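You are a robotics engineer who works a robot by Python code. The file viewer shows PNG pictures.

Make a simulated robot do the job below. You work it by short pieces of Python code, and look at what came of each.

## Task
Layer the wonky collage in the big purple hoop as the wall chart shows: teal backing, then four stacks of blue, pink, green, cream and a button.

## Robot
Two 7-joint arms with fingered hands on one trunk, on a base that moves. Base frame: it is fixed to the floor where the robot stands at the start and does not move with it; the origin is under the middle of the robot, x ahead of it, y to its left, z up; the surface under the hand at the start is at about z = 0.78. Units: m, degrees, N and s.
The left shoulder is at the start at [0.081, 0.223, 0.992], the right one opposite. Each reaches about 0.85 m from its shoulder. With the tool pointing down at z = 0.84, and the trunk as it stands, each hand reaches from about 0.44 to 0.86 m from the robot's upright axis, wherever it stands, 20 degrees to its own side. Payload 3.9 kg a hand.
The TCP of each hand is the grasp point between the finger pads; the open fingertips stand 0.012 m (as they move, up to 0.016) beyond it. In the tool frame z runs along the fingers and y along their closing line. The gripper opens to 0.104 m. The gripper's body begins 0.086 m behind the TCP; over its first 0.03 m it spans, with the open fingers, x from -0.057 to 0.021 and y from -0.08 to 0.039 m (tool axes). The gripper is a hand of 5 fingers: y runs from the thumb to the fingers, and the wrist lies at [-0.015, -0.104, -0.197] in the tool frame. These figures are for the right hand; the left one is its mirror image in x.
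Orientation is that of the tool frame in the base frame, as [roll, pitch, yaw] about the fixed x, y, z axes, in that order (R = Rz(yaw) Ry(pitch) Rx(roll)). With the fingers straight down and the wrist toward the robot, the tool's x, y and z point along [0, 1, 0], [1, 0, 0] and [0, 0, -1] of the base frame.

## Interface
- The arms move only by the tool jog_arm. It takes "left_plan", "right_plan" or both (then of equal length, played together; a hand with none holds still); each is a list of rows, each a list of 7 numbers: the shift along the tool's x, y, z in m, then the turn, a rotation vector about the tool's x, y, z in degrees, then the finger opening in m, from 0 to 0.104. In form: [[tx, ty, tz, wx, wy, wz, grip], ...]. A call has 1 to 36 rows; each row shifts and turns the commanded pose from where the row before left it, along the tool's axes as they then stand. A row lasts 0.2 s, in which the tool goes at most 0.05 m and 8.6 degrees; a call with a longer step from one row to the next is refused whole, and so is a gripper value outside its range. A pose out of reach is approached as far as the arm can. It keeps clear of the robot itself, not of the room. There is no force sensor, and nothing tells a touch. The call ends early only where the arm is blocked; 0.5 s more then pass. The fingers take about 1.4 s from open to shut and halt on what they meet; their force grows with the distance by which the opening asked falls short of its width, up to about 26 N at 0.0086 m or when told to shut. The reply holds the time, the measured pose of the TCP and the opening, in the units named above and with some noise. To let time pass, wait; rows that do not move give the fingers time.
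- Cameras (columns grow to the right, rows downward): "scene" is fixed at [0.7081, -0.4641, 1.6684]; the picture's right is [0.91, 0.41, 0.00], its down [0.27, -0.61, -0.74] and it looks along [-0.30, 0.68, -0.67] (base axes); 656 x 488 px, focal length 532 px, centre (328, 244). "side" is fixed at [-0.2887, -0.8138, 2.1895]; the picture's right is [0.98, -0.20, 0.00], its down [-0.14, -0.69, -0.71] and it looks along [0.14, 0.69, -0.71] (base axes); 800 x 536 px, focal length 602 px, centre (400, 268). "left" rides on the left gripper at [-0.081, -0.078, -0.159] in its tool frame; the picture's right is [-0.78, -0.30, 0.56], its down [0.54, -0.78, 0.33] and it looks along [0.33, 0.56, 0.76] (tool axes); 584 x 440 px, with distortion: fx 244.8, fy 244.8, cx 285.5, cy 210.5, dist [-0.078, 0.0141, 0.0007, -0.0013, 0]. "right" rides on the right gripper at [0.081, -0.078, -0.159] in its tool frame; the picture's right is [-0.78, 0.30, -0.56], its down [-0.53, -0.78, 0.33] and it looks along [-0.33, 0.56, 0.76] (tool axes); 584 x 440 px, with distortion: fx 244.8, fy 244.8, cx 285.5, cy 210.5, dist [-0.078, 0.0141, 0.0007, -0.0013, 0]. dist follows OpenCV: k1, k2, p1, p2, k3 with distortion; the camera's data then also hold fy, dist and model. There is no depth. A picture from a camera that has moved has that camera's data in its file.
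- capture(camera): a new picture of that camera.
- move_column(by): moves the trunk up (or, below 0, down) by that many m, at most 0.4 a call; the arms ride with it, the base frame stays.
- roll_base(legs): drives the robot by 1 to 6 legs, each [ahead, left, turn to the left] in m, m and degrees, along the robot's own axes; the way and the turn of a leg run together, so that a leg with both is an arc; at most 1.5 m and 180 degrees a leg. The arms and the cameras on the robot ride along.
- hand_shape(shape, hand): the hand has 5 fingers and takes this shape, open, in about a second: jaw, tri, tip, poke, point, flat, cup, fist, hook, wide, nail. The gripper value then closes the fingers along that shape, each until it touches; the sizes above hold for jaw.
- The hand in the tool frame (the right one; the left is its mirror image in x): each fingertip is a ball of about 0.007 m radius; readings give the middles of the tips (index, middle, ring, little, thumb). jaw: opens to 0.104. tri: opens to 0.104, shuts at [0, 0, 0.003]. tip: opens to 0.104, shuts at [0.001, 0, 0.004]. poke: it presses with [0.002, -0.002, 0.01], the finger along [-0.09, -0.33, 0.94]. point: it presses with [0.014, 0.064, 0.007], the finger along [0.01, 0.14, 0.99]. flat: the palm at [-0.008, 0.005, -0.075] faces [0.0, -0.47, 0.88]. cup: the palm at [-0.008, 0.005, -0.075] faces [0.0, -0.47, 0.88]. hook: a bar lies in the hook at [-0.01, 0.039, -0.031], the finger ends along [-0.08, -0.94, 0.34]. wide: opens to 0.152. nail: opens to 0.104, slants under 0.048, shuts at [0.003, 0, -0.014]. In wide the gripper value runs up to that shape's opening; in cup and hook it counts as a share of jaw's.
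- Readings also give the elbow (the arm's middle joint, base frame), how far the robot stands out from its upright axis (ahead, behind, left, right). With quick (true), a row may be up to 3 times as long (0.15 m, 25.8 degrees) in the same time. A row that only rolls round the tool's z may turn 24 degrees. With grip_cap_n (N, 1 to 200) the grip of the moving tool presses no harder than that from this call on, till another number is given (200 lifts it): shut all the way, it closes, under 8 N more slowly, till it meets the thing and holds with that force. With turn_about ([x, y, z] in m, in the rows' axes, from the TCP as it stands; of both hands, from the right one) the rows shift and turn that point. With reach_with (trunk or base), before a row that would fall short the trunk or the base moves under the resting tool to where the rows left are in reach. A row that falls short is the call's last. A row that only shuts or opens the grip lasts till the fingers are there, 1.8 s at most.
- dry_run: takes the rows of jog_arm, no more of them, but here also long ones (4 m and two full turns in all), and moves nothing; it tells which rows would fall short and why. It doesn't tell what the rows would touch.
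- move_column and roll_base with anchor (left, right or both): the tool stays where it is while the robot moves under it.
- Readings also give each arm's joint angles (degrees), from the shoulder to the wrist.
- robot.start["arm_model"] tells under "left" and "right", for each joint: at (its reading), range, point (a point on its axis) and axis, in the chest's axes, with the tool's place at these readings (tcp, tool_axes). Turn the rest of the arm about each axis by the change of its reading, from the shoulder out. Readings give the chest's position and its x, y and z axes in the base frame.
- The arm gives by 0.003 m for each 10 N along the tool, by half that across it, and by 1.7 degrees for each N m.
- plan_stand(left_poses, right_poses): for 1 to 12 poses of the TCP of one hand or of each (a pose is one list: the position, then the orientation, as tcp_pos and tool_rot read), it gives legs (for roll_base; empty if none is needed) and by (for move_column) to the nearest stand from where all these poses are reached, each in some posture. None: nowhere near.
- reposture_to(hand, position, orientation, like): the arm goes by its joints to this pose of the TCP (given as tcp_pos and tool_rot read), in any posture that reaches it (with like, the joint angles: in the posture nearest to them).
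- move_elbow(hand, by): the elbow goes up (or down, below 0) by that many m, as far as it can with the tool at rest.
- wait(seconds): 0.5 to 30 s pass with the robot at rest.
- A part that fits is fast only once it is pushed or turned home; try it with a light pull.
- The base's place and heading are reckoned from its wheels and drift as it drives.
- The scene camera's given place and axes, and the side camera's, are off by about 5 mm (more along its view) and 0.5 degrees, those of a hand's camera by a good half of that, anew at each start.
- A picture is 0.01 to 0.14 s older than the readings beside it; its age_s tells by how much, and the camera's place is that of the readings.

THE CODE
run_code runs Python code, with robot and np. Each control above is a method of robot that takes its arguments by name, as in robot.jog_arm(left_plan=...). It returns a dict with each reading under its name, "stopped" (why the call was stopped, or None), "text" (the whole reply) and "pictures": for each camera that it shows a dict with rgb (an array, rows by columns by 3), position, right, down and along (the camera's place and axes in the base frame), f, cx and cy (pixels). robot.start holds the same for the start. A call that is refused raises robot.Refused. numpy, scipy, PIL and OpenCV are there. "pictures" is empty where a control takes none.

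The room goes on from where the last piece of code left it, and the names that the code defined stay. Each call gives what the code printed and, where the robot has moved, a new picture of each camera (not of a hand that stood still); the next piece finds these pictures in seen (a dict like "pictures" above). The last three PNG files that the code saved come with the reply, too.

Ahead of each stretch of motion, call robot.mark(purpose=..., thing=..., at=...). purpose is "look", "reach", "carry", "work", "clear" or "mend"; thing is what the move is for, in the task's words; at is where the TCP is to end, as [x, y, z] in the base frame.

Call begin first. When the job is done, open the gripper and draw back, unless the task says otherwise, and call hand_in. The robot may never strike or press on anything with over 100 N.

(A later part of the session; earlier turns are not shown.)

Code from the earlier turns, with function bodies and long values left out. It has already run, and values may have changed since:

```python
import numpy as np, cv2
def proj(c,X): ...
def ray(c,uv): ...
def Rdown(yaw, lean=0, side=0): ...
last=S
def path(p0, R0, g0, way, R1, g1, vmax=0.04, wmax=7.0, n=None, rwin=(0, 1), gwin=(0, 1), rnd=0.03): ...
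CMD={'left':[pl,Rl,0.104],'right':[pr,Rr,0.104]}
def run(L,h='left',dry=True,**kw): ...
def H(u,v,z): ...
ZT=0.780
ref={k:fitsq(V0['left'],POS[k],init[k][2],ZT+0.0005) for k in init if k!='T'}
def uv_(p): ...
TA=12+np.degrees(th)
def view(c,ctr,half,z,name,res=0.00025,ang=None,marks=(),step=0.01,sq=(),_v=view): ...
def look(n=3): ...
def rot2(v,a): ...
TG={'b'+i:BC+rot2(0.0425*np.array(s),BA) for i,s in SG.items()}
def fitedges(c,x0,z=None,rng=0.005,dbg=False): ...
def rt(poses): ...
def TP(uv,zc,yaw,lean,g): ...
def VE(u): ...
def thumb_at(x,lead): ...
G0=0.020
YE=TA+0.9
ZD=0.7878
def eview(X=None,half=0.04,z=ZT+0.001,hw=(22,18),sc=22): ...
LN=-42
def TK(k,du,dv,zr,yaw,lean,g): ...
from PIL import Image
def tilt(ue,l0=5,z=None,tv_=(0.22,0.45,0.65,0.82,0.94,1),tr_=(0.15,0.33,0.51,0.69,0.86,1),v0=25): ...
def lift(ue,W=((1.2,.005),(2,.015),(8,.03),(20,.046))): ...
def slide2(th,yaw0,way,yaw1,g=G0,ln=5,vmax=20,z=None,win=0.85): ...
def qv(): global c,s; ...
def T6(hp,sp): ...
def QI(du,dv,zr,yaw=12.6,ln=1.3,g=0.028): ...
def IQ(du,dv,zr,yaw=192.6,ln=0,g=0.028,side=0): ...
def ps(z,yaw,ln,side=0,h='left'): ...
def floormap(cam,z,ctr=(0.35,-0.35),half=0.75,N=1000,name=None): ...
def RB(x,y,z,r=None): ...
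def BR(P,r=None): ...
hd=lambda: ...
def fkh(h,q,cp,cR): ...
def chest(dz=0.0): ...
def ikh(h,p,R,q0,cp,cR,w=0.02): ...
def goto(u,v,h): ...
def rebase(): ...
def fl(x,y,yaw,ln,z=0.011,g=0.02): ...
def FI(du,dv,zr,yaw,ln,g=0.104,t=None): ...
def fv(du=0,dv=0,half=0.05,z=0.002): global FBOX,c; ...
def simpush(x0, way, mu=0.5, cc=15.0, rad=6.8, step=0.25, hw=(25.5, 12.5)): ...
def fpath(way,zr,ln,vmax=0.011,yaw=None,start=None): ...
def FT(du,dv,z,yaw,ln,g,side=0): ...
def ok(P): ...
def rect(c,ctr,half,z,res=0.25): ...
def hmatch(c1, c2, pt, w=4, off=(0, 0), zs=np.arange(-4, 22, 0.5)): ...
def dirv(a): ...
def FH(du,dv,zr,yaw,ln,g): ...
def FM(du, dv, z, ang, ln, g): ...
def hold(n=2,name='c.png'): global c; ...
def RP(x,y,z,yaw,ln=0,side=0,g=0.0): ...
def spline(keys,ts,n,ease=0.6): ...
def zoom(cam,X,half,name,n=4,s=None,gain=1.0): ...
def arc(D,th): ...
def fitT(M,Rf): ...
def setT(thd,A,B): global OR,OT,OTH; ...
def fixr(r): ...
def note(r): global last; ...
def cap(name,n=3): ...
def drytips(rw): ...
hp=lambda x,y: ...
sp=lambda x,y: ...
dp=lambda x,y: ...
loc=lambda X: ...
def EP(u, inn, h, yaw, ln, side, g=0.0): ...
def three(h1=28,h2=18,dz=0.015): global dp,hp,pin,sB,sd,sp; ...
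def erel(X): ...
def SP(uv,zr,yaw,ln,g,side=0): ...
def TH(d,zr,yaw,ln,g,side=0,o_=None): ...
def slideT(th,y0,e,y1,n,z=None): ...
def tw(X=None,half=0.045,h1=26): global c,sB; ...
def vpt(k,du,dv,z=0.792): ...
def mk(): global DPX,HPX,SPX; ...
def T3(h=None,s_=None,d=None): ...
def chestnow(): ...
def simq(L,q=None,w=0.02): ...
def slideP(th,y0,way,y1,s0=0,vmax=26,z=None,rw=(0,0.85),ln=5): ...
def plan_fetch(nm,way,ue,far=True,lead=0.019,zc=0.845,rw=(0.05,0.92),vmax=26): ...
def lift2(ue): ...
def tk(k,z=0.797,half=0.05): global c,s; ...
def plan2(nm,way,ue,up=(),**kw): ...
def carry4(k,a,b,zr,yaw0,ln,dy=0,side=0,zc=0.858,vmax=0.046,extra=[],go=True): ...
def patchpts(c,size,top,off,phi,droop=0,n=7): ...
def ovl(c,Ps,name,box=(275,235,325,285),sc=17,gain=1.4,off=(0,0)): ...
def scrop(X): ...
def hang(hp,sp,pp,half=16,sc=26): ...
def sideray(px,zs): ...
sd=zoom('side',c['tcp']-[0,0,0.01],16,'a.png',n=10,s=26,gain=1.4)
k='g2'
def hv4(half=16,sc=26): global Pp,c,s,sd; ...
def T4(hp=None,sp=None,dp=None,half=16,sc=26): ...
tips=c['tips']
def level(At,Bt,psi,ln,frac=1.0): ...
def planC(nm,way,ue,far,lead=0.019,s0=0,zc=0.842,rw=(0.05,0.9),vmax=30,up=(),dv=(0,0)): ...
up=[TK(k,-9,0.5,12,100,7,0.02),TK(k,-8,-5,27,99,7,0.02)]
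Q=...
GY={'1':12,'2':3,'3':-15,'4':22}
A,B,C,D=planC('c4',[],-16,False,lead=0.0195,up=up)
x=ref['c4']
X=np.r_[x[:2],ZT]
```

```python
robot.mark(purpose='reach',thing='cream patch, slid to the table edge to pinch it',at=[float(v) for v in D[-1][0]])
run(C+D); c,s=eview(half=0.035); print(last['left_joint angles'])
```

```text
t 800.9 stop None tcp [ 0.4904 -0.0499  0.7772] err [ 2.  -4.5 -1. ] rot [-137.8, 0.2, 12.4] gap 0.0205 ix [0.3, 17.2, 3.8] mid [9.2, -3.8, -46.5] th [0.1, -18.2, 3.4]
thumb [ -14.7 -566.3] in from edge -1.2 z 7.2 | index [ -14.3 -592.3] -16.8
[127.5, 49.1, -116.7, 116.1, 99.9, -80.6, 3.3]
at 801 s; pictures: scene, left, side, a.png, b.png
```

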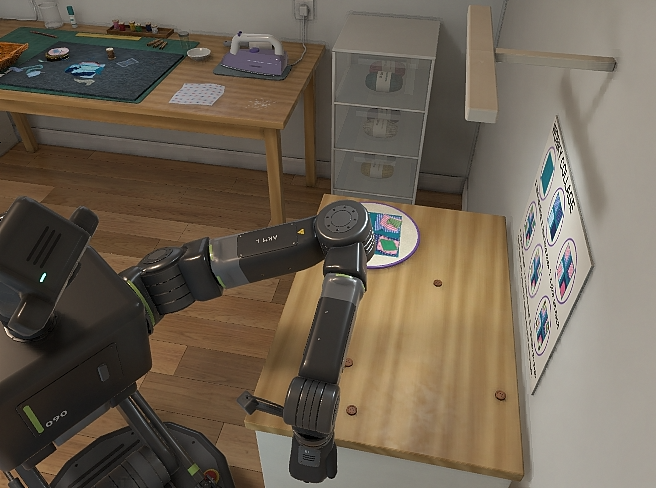

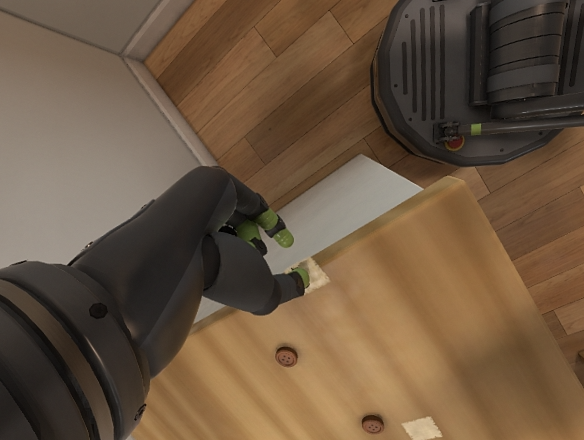

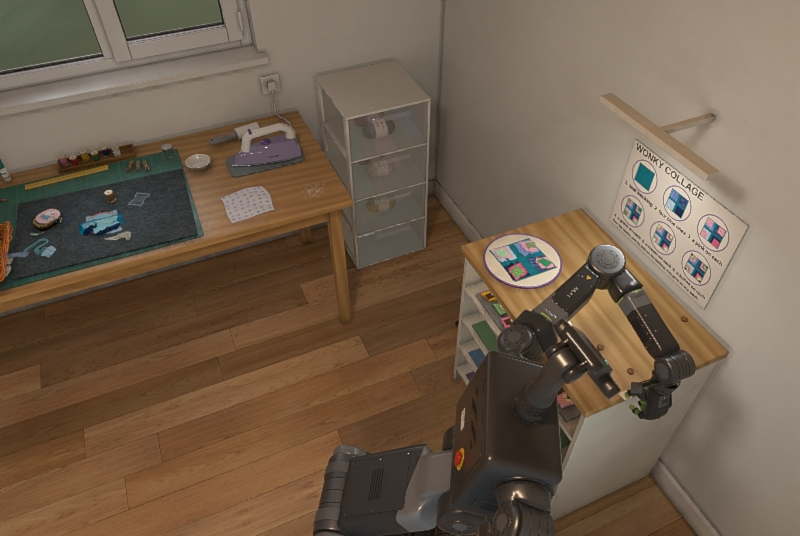

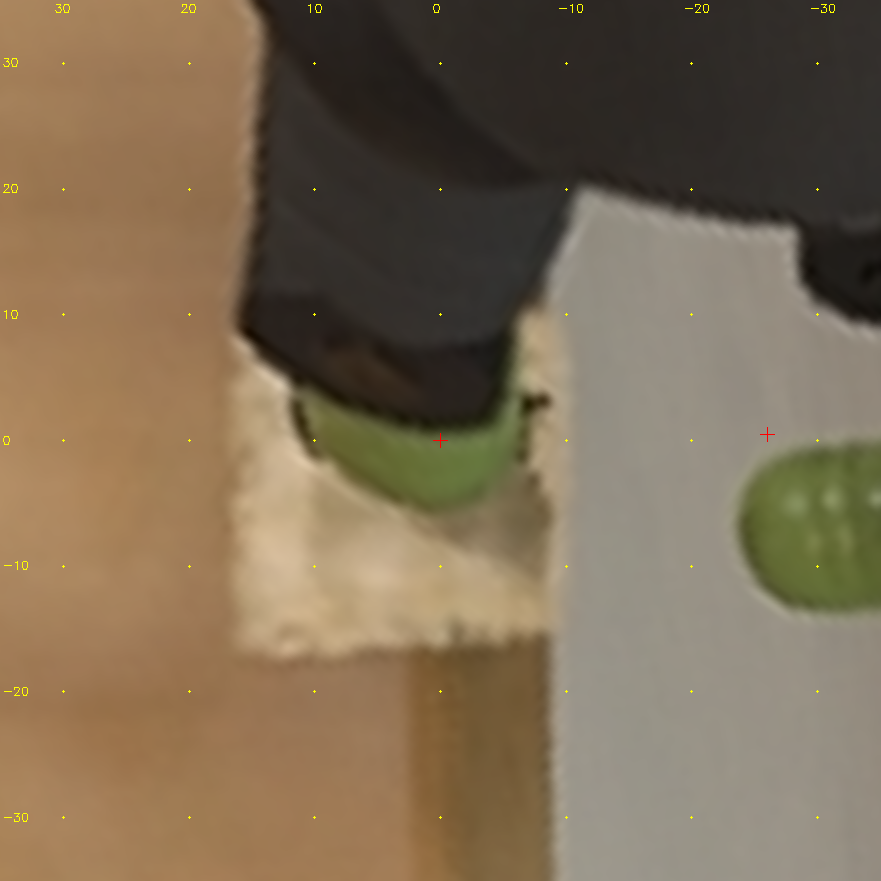

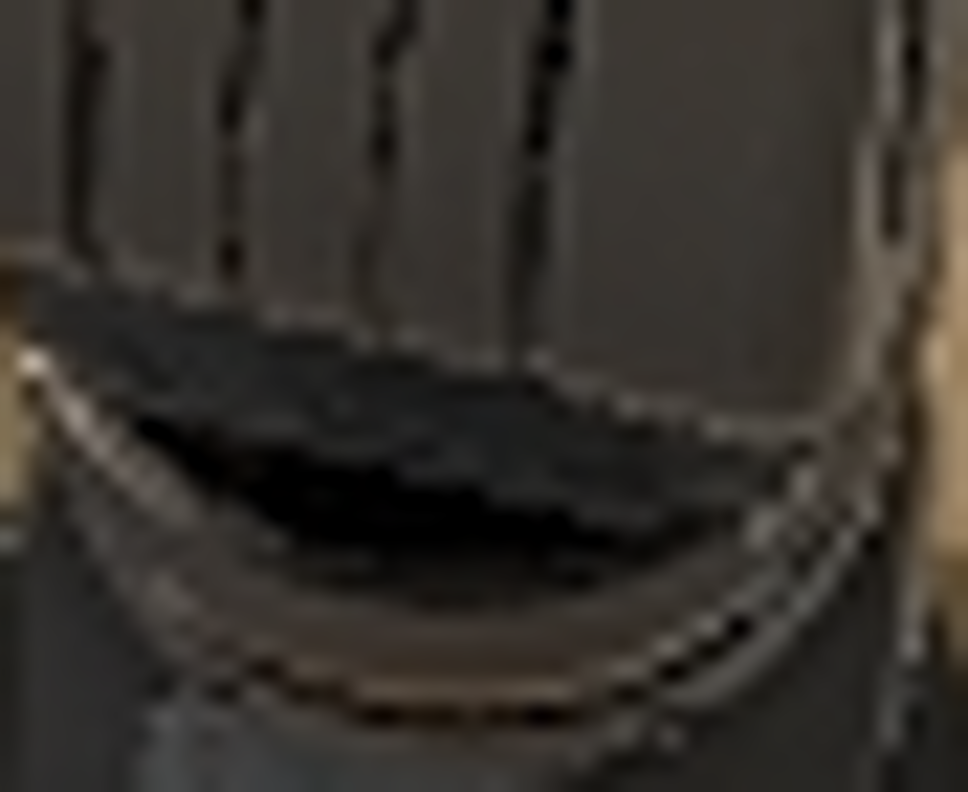

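```python
def pinch(ue,a0=2.2,cap_=8):
    global tips,sd
    run([TP((ue,VE(ue)+a0),ZD,YE,LN,g) for g in (0.014,0.007,0.0,0.0)]+lift(ue,W=((a0,.005),(a0+1.5,.014),(10,.025),(22,.036))),grip_cap_n=cap_); hold(3); tips=np.array(last['left_fingertips'])
    sd=zoom('side',c['tcp']-[0,0,0.01],16,'a.png',n=10,s=26,gain=1.4)
pinch(-16,3.0)
```

```text
t 803.7 stop None tcp [ 0.4849 -0.0193  0.8171] err [ 2.2 -0.7 -3.7] rot [-137.8, 0.1, 12.4] gap 0.0001 ix [-0.7, 5.9, 5.5] mid [9.5, -3.4, -58.0] th [-1.4, -6.4, 2.6]
at 805 s; pictures: scene, left, side, c.png, a.png
```

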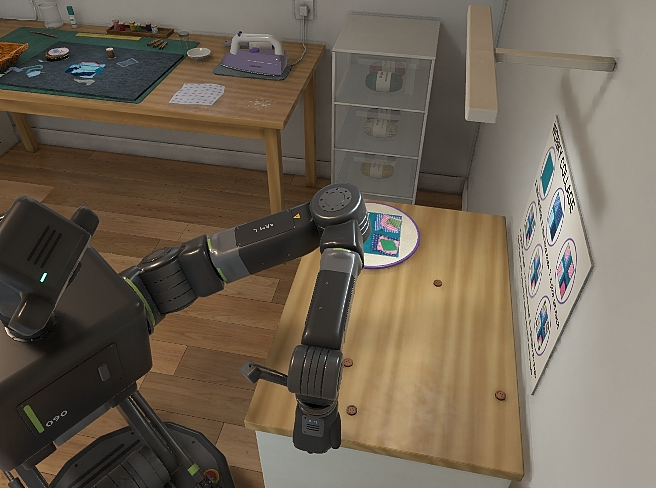

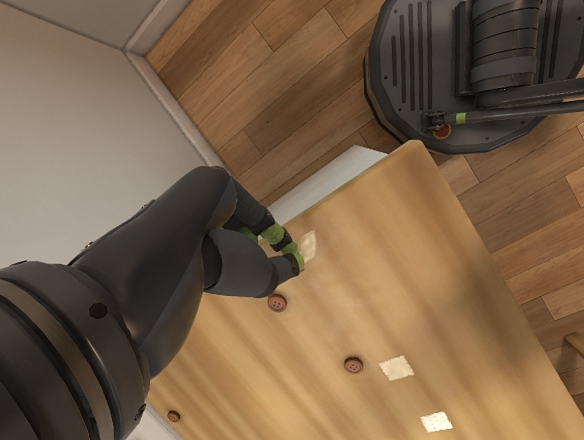

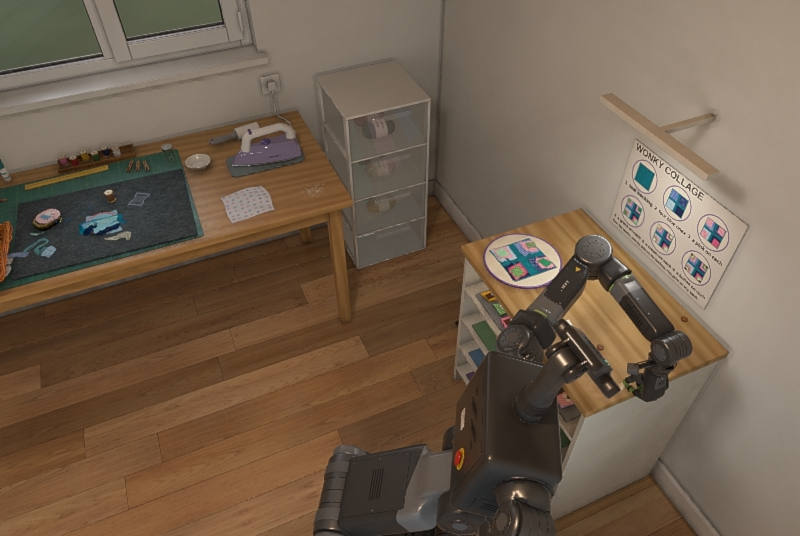

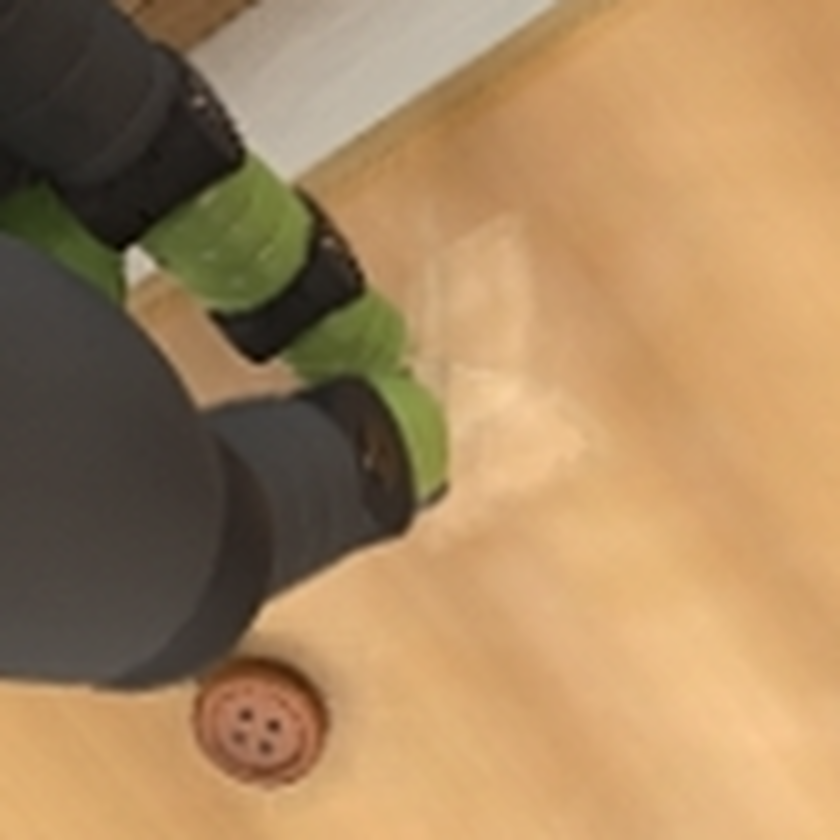

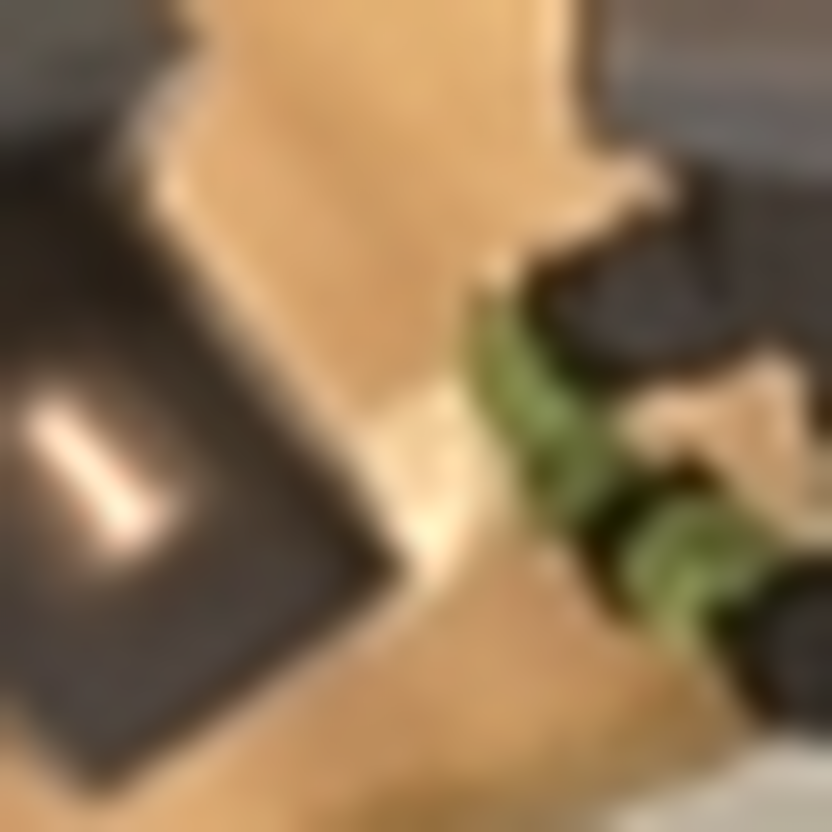

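```python
hold(3); X=np.r_[np.array(H(-0.025,-0.535,ZT))[:2],ZT]; view(c,X,0.045,ZT+0.001,'a.png',res=0.045/440,marks=[c['tcp']]); print(uv_(X),uv_(c['tcp']))
```

```text
[ -25. -535.] [ -13.8 -551. ]
at 805 s; pictures: c.png, a.png
```

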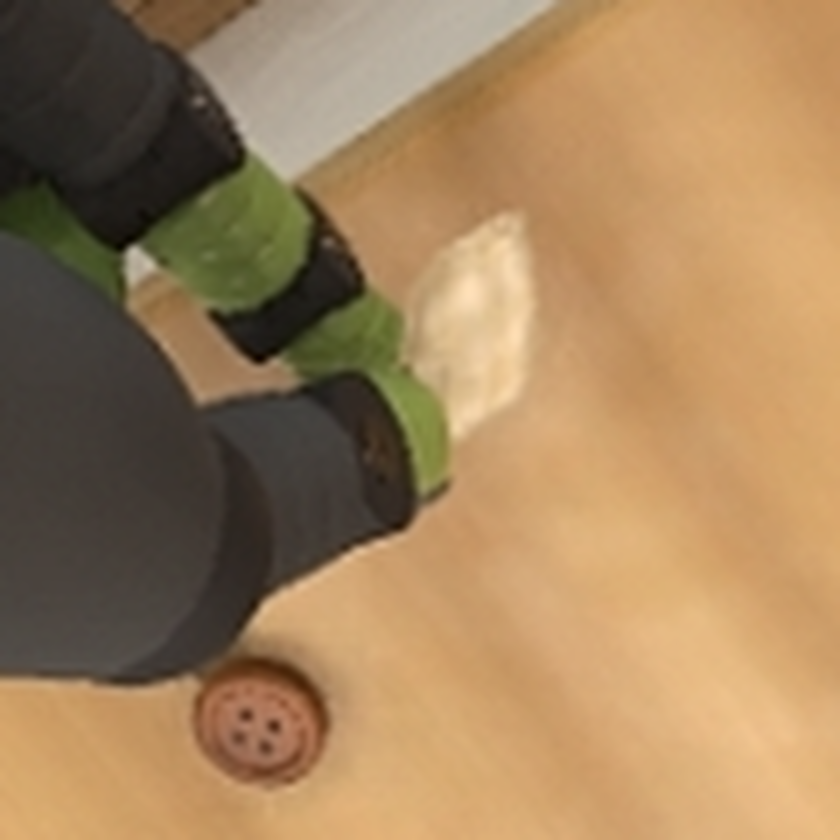

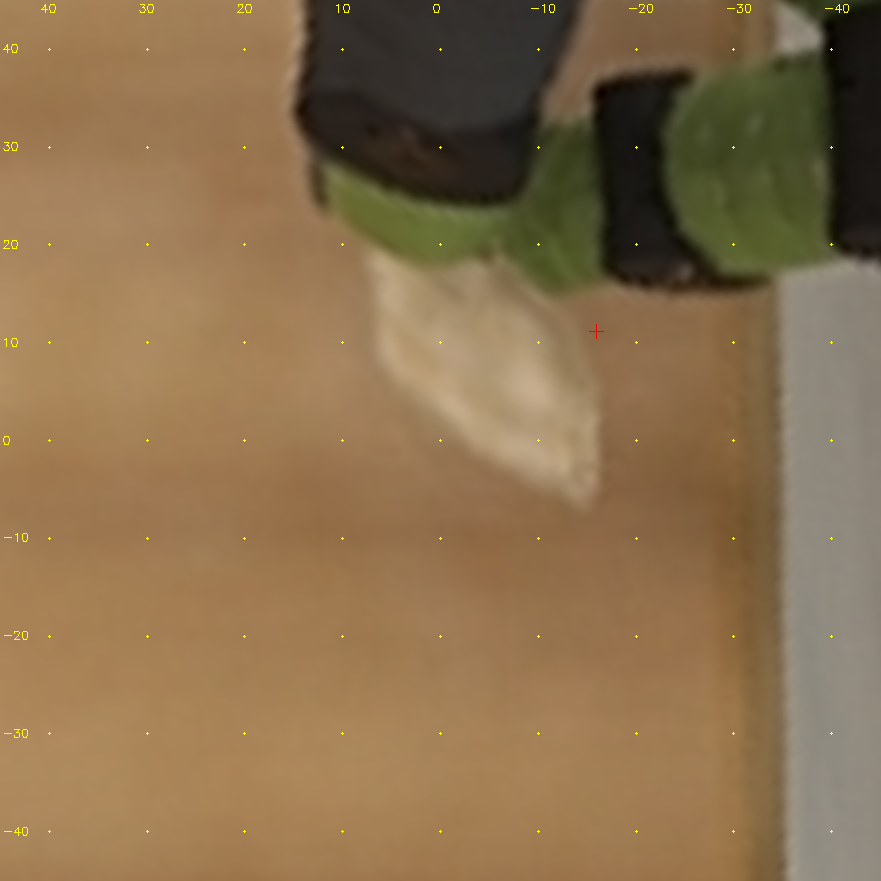

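```python
sd=zoom('side',c['tcp']-[0,0,0.01],16,'a.png',n=12,s=26,gain=1.3)
c=look(8); Image.fromarray(cv2.resize(np.clip(c['rgb'][220:280,275:335]*1.3,0,255).astype(np.uint8),None,fx=15,fy=15,interpolation=cv2.INTER_LANCZOS4)).save('c.png')
q=proj(sd,c['tcp']-[0,0,0.01]).astype(int)-16; P=c['tcp']+c['R']@((c['tips'][0]+c['tips'][4])/2); off=np.array([3.7,0.9])
def sp(X): return ((proj(sd,X)+off-q+0.5)*26).round()
print('pinch',sp(P))
for nm,hp in (('tip',(520,210)),('right',(527,385)),('low',(450,440)),('left',(420,280))):
    r_=ray(c,np.array([240,200])+(np.array(hp)+0.5)/7-0.5)
    print(nm,[(z,uv_(X_).tolist(),sp(X_).tolist()) for z in (0,10,20,30) for X_ in [c['position']+r_*(ZT+z/1000-c['position'][2])/r_[2]]])
```

```text
pinch [542. 402.]
tip [(0, [-31.6, -550.0], [338.0, 656.0]), (10, [-34.6, -552.4], [353.0, 631.0]), (20, [-37.5, -554.9], [369.0, 605.0]), (30, [-40.5, -557.4], [384.0, 579.0])]
right [(0, [-18.3, -529.1], [319.0, 461.0]), (10, [-21.9, -532.6], [335.0, 444.0]), (20, [-25.5, -536.1], [351.0, 427.0]), (30, [-29.1, -539.5], [367.0, 409.0])]
low [(0, [-4.6, -527.7], [416.0, 408.0]), (10, [-8.9, -531.2], [427.0, 394.0]), (20, [-13.2, -534.8], [439.0, 379.0]), (30, [-17.5, -538.3], [451.0, 364.0])]
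left [(0, [-14.8, -548.9], [462.0, 595.0]), (10, [-18.6, -551.4], [472.0, 573.0]), (20, [-22.3, -554.0], [482.0, 549.0]), (30, [-26.1, -556.5], [492.0, 526.0])]
at 805 s; pictures: a.png, c.png
```

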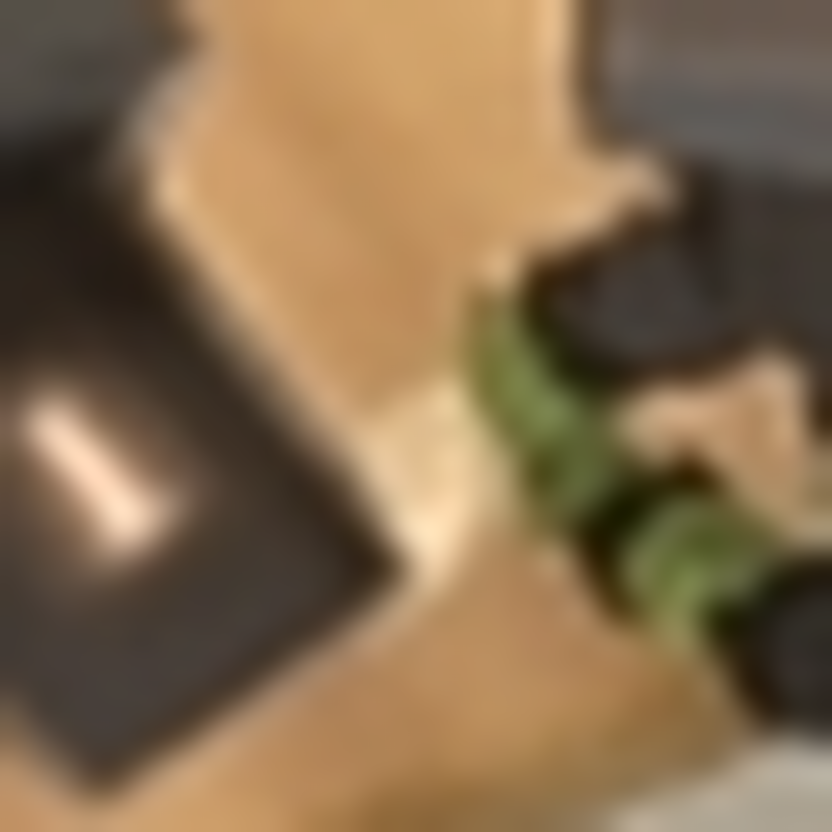

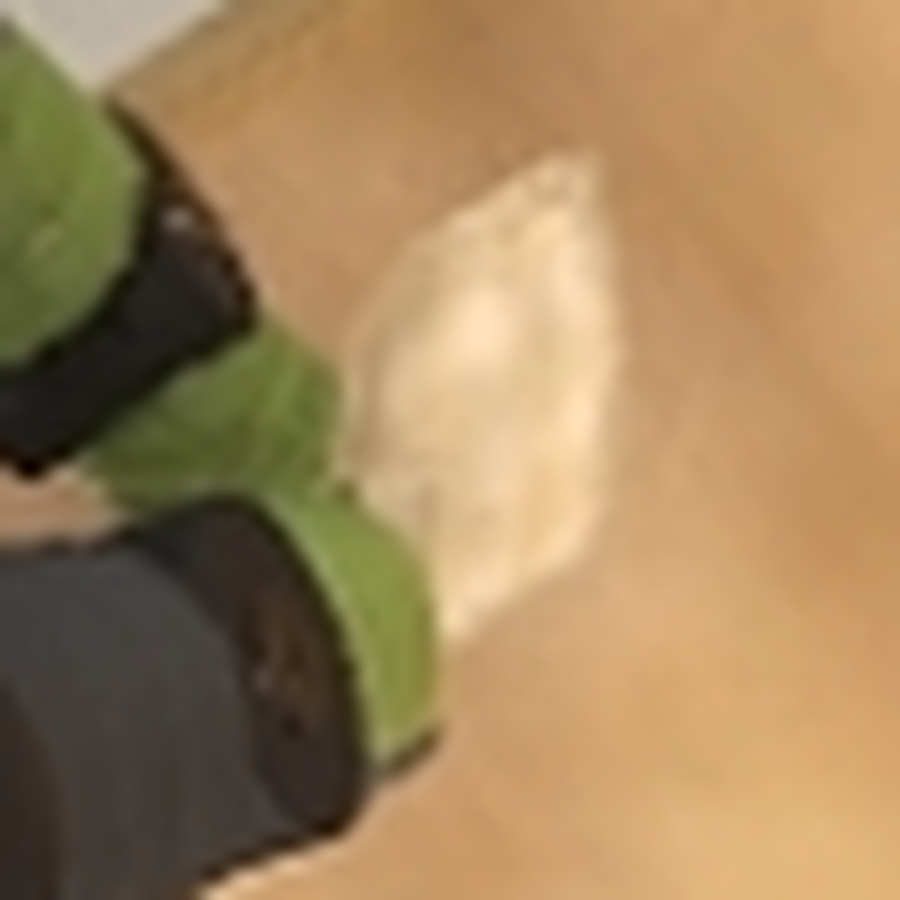

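```python
robot.mark(purpose='mend',thing='cream patch that slipped in the pinch',at=[float(v) for v in TP((-16,VE(-16)+40),ZD+0.043,YE,-26,0)[0]])
run([TP((-16,VE(-16)+a),ZD+dz,YE,ln,0.0) for a,dz,ln in ((30,0.041,-35),(40,0.043,-27))])
hold(3); view(c,X,0.045,ZT+0.001,'a.png',res=0.045/440,marks=[c['tcp']]); sd=zoom('side',X+[0,0,0.015],20,'b.png',n=8,s=21,gain=1.3)
```

```text
t 805.8 stop None tcp [ 0.4792 -0.0019  0.8273] err [ 0.  -0.5 -2.7] rot [-153.2, 0.0, 12.6] gap 0.0001 ix [-0.7, 5.9, 5.5] mid [9.0, -2.6, -58.7] th [-1.4, -6.4, 2.6]
at 806 s; pictures: scene, left, side, c.png, a.png, b.png
```

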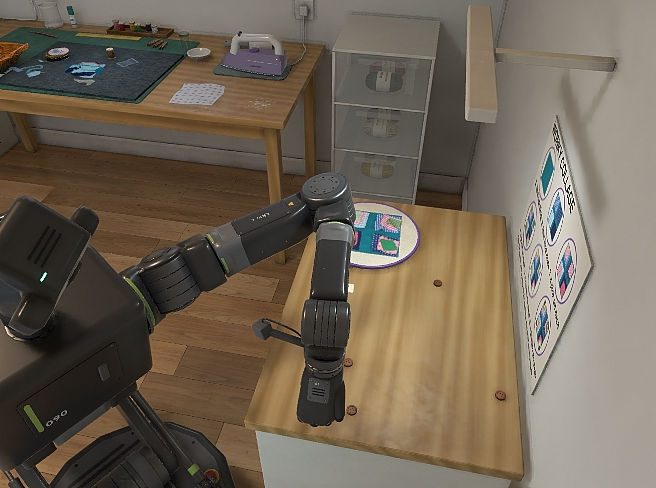

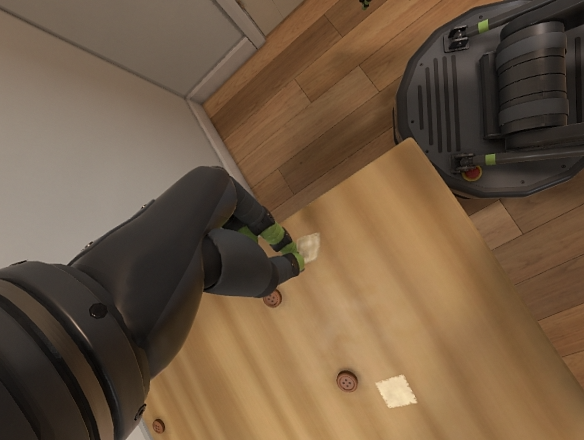

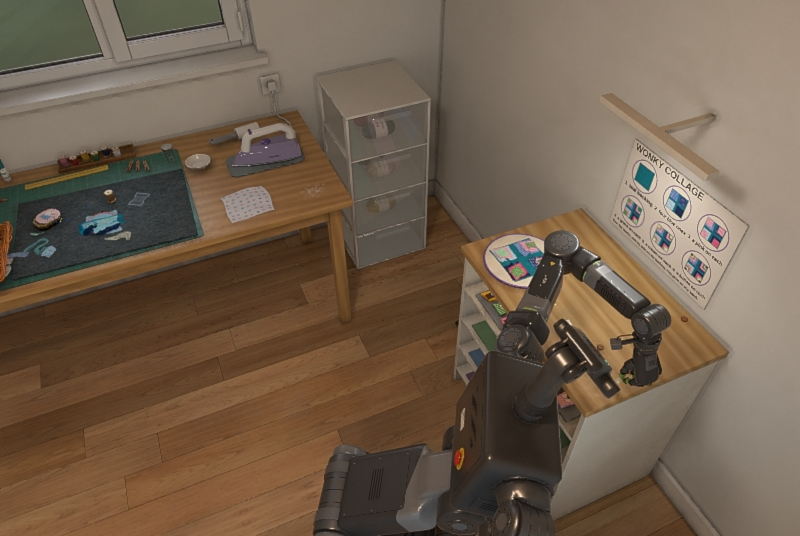

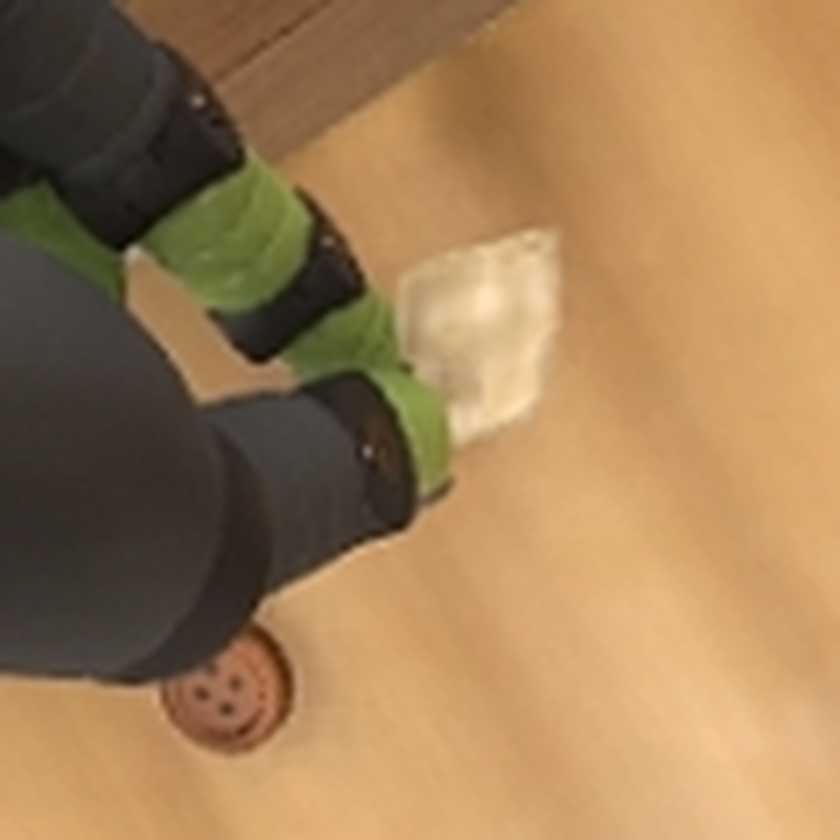

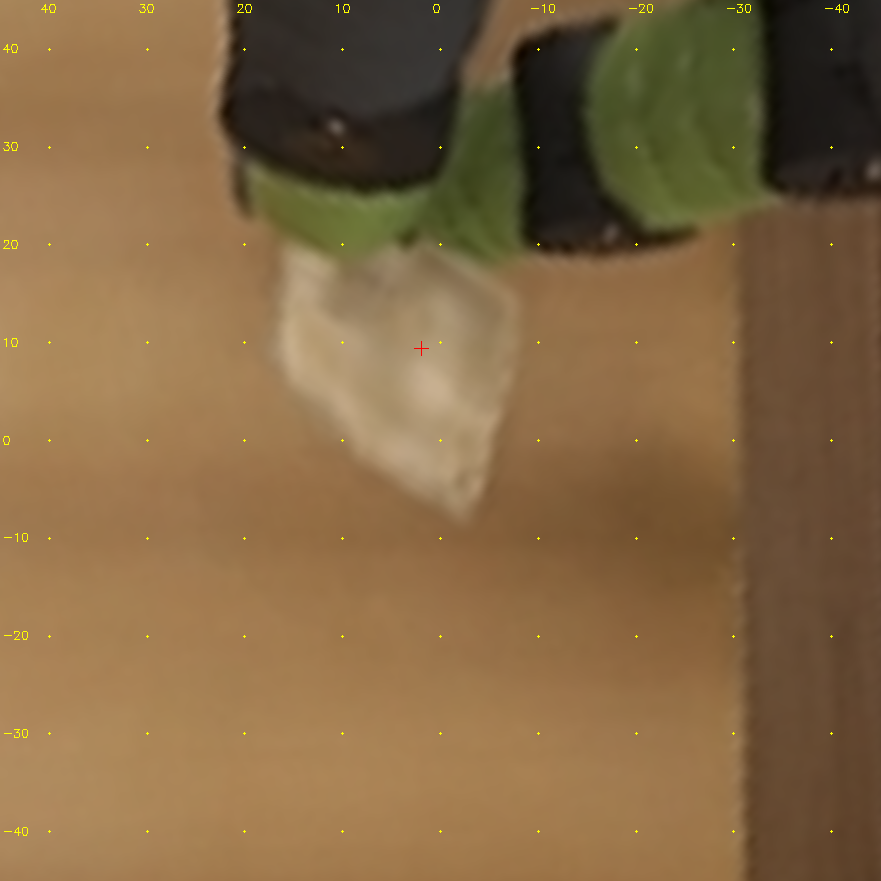

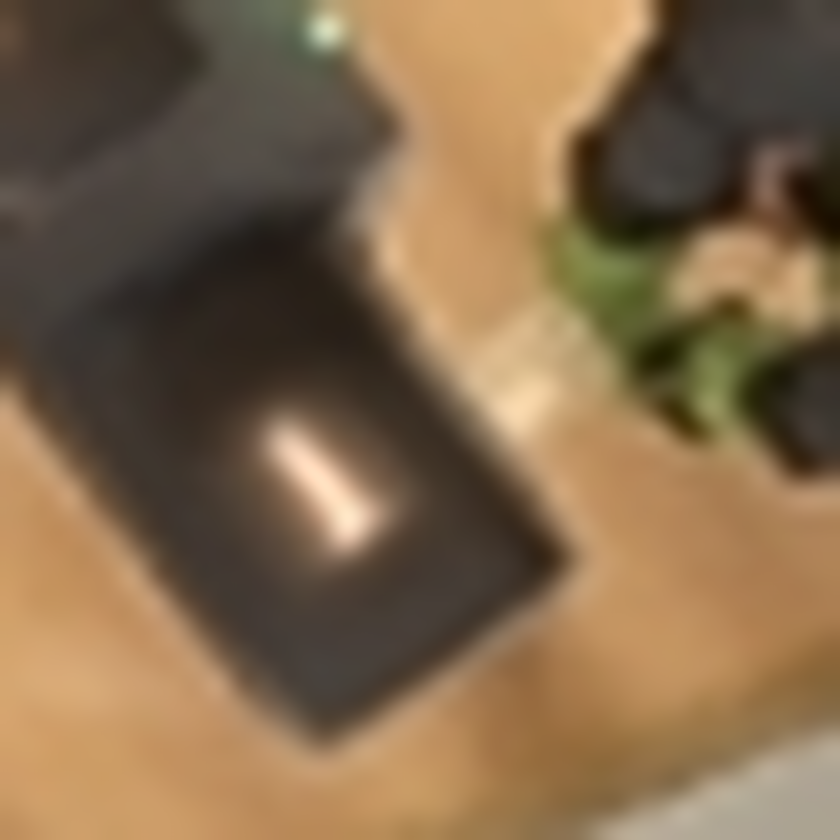

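```python
PIN=(tips[0]+tips[4])/2
def PP(u,v,z,yaw,ln,g=0.0,side=0):
    R=Rdown(yaw,ln,side); return np.array(H(u/1000,v/1000,ZT+z/1000))-R@PIN,R,g
print(uv_(CMD['left'][0]+CMD['left'][1]@PIN),(CMD['left'][0]+CMD['left'][1]@PIN)[2]-ZT)
L=[PP(u,v,z,YE,ln) for u,v,z,ln in ((-22,-523,44,-19),(-30,-515,39,-11),(-33,-511,34,-4),(-28,-510,29.5,0),(-21,-510,24.5,1),(-14.5,-510,18.5,1),(-10,-510,13,1))]
run(L); X=np.array(H(-0.022,-0.510,ZT)); hold(3); view(c,X,0.04,ZT+0.001,'a.png',res=0.04/440,marks=[c['tcp']])
```

```text
[ -17.  -531.3] 0.0464595144015556
t 807.7 stop None tcp [0.4811 0.0204 0.7954] err [-0.2 -2.3 -1.7] rot [178.9, 0.1, 12.6] gap 0.0001 ix [-0.9, 5.5, 3.7] mid [9.0, -2.6, -58.7] th [-1.4, -6.4, 2.6]
at 810 s; pictures: scene, left, side, c.png, a.png
```

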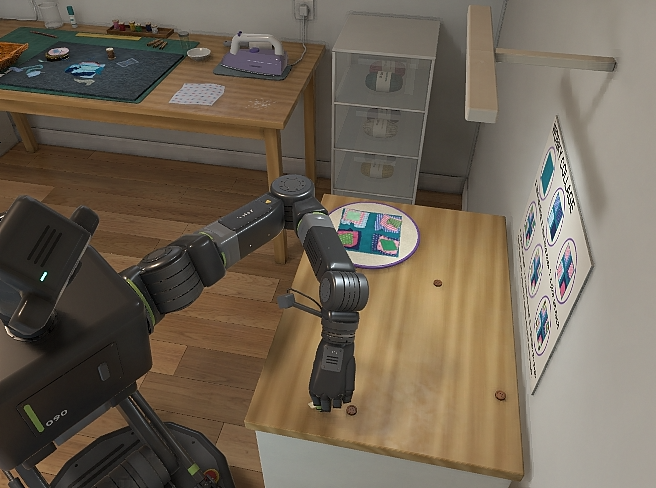

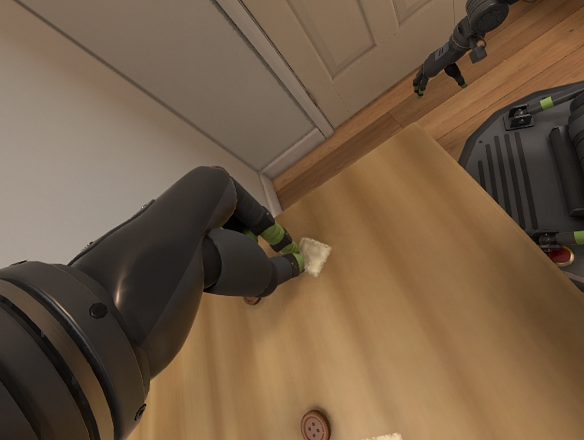

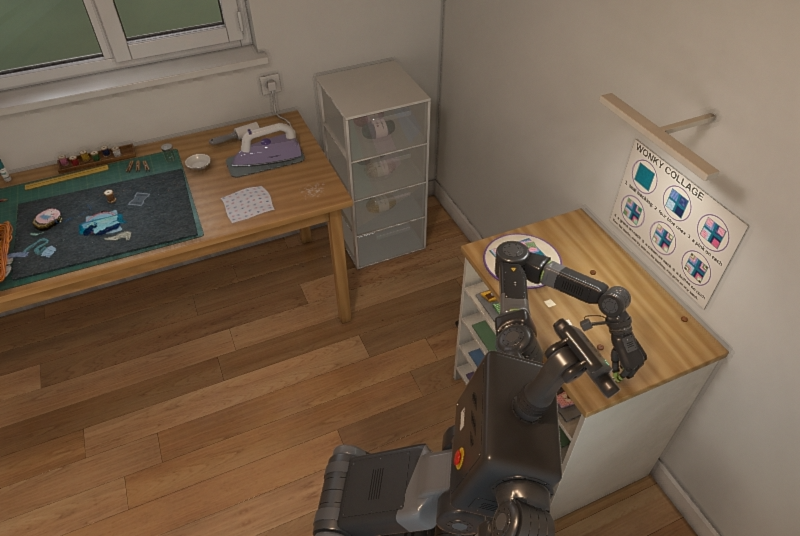

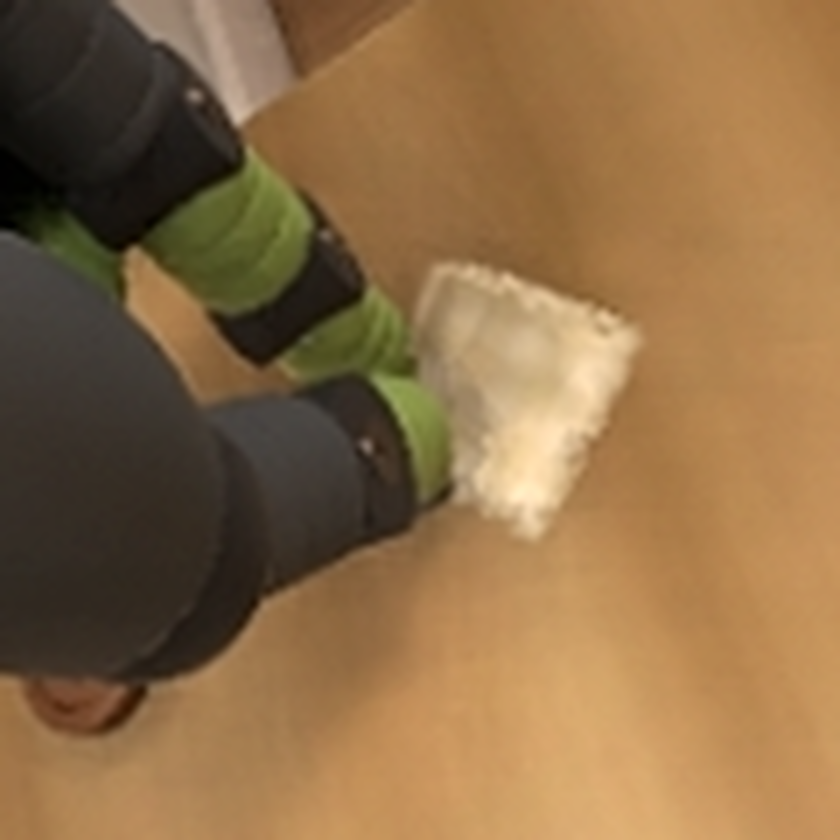

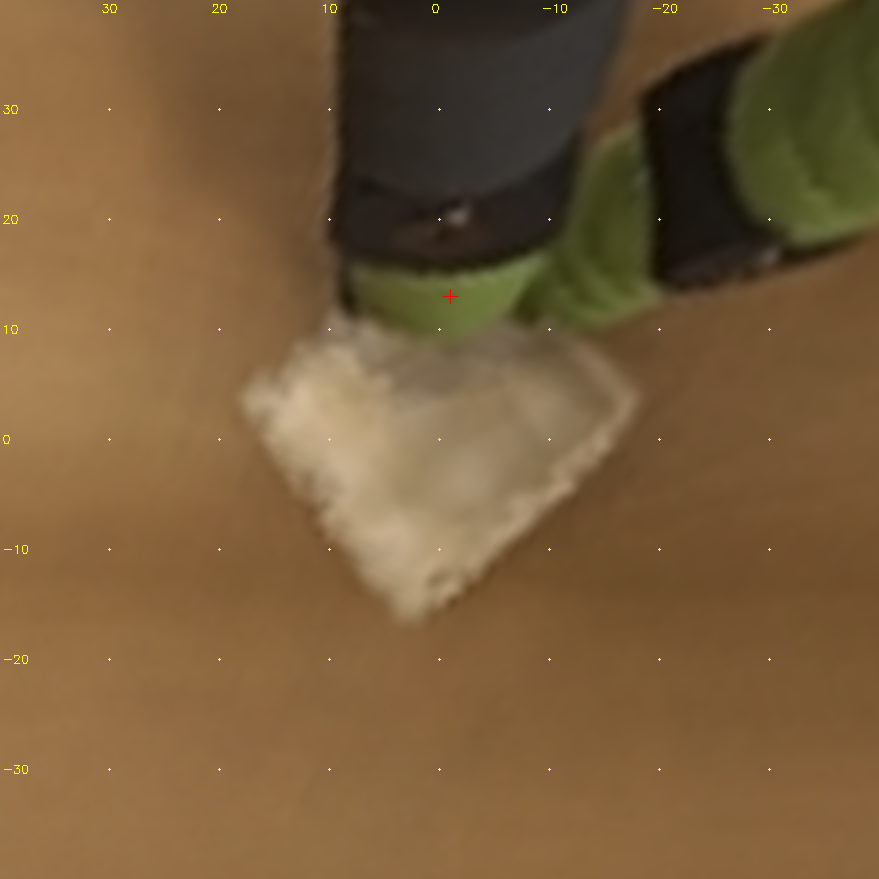

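```python
L=[PP(-9.5,-510,13,YE,1,0.008),PP(-9,-510,14,YE,2,0.02),PP(-9,-510,22,YE+7,4,0.02),PP(-10,-510,28,YE+15,5,0.02)]
run(L); c=look(4); view(c,X,0.04,ZT+0.001,'a.png',res=0.04/440,marks=[c['tcp']])
```

```text
t 811.6 stop None tcp [0.4814 0.0208 0.81  ] err [ 0.3 -2.4 -2.1] rot [174.8, 0.3, 27.7] gap 0.0209 ix [0.7, 16.5, 3.8] mid [9.4, -3.7, -47.4] th [-0.1, -18.0, 3.6]
at 812 s; pictures: scene, left, side, a.png
```

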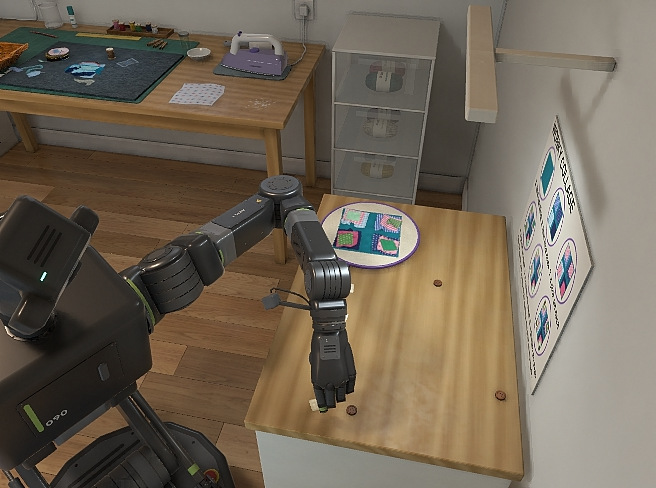

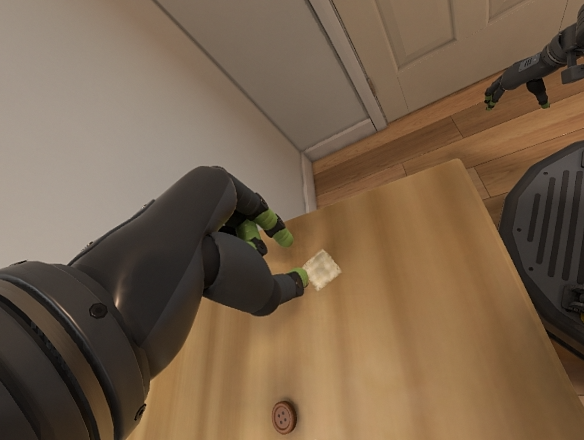

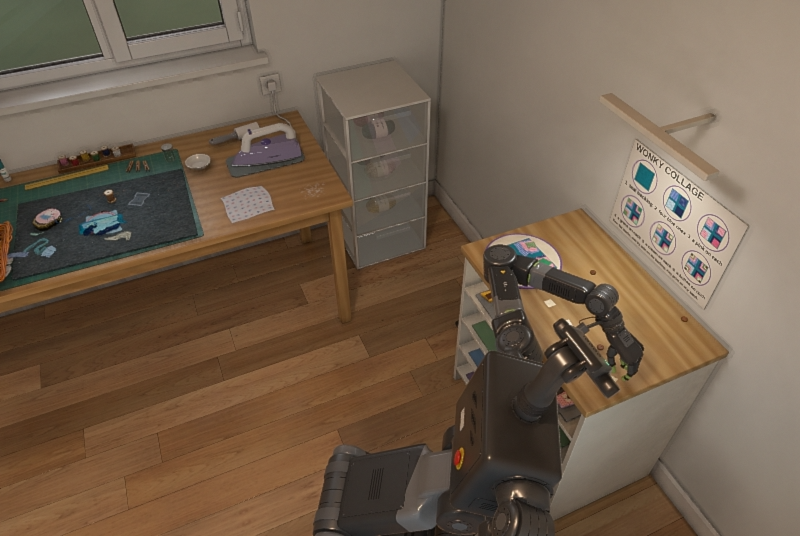

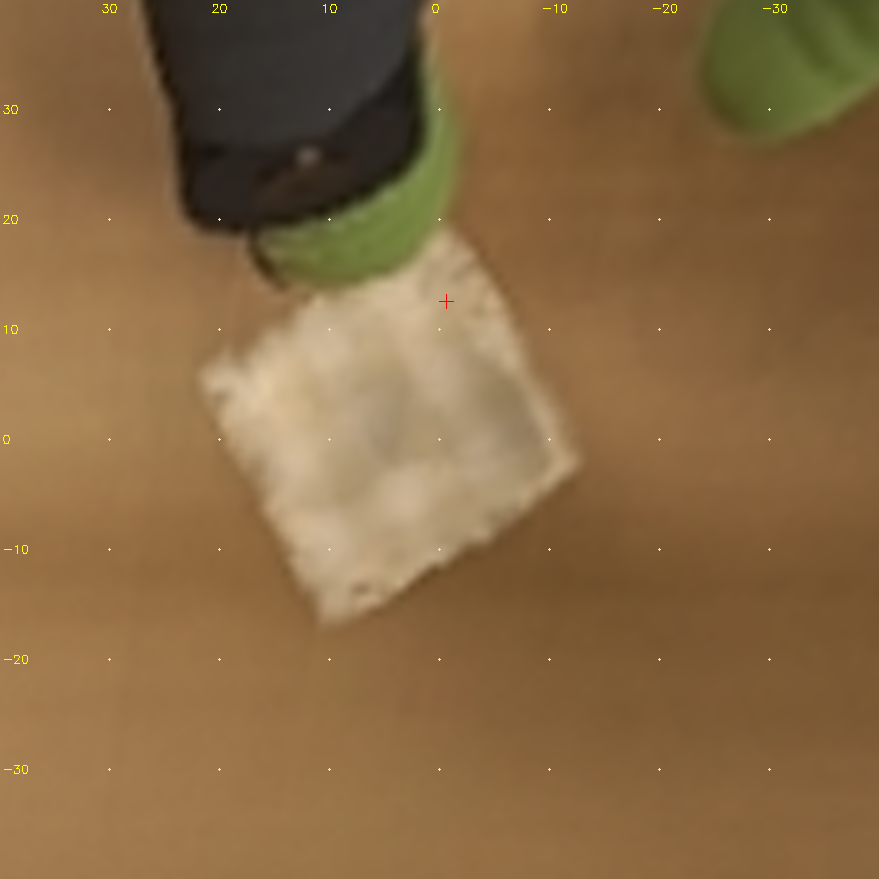

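```python
x0=np.r_[np.array(H(-0.0203,-0.5055,0))[:2],TA+29,0.0265]
try: x=fitedges(c,x0,rng=0.004,dbg=True)
except Exception as e: print(e); x=x0
x=(x+x0)/2; print(uv_(x),x[2:])
th=thumb_at(x,0.0222)+[-0.5,1.5]; print(th)
L=[TH((0,0),z,y_,5,G0,o_=th*t+np.array([-14,-493])*(1-t)) for z,y_,t in ((13,x[2]-6,0.6),(6,x[2],1),(2.5,x[2],1),(0.8,x[2],1))]
X=np.r_[x[:2],ZT]; run(L); tw(X,half=0.035,h1=18)
```

```text
edges [4 9 9 9] rms 0.32 d [ 0.4 -0.5  1.6  0. ]
[ -20.2 -505.8] [41.53603632  0.02650863]
[ -25.1 -496.5]
t 812.7 stop None tcp [0.4738 0.0174 0.7939] err [-0.4 -2.3  1.6] rot [174.8, -0.1, 41.8] gap 0.0213 ix [0.7, 16.5, 3.8] mid [9.4, -3.7, -47.4] th [0.8, -17.8, 2.9]
ctr [ -20.2 -505.8] index [ 12.2 -21.2] 4.0 thumb [-4.9  8.5] 1.8 cam [-112.6   31.3] 164
at 813 s; pictures: scene, left, side, a.png, b.png
```

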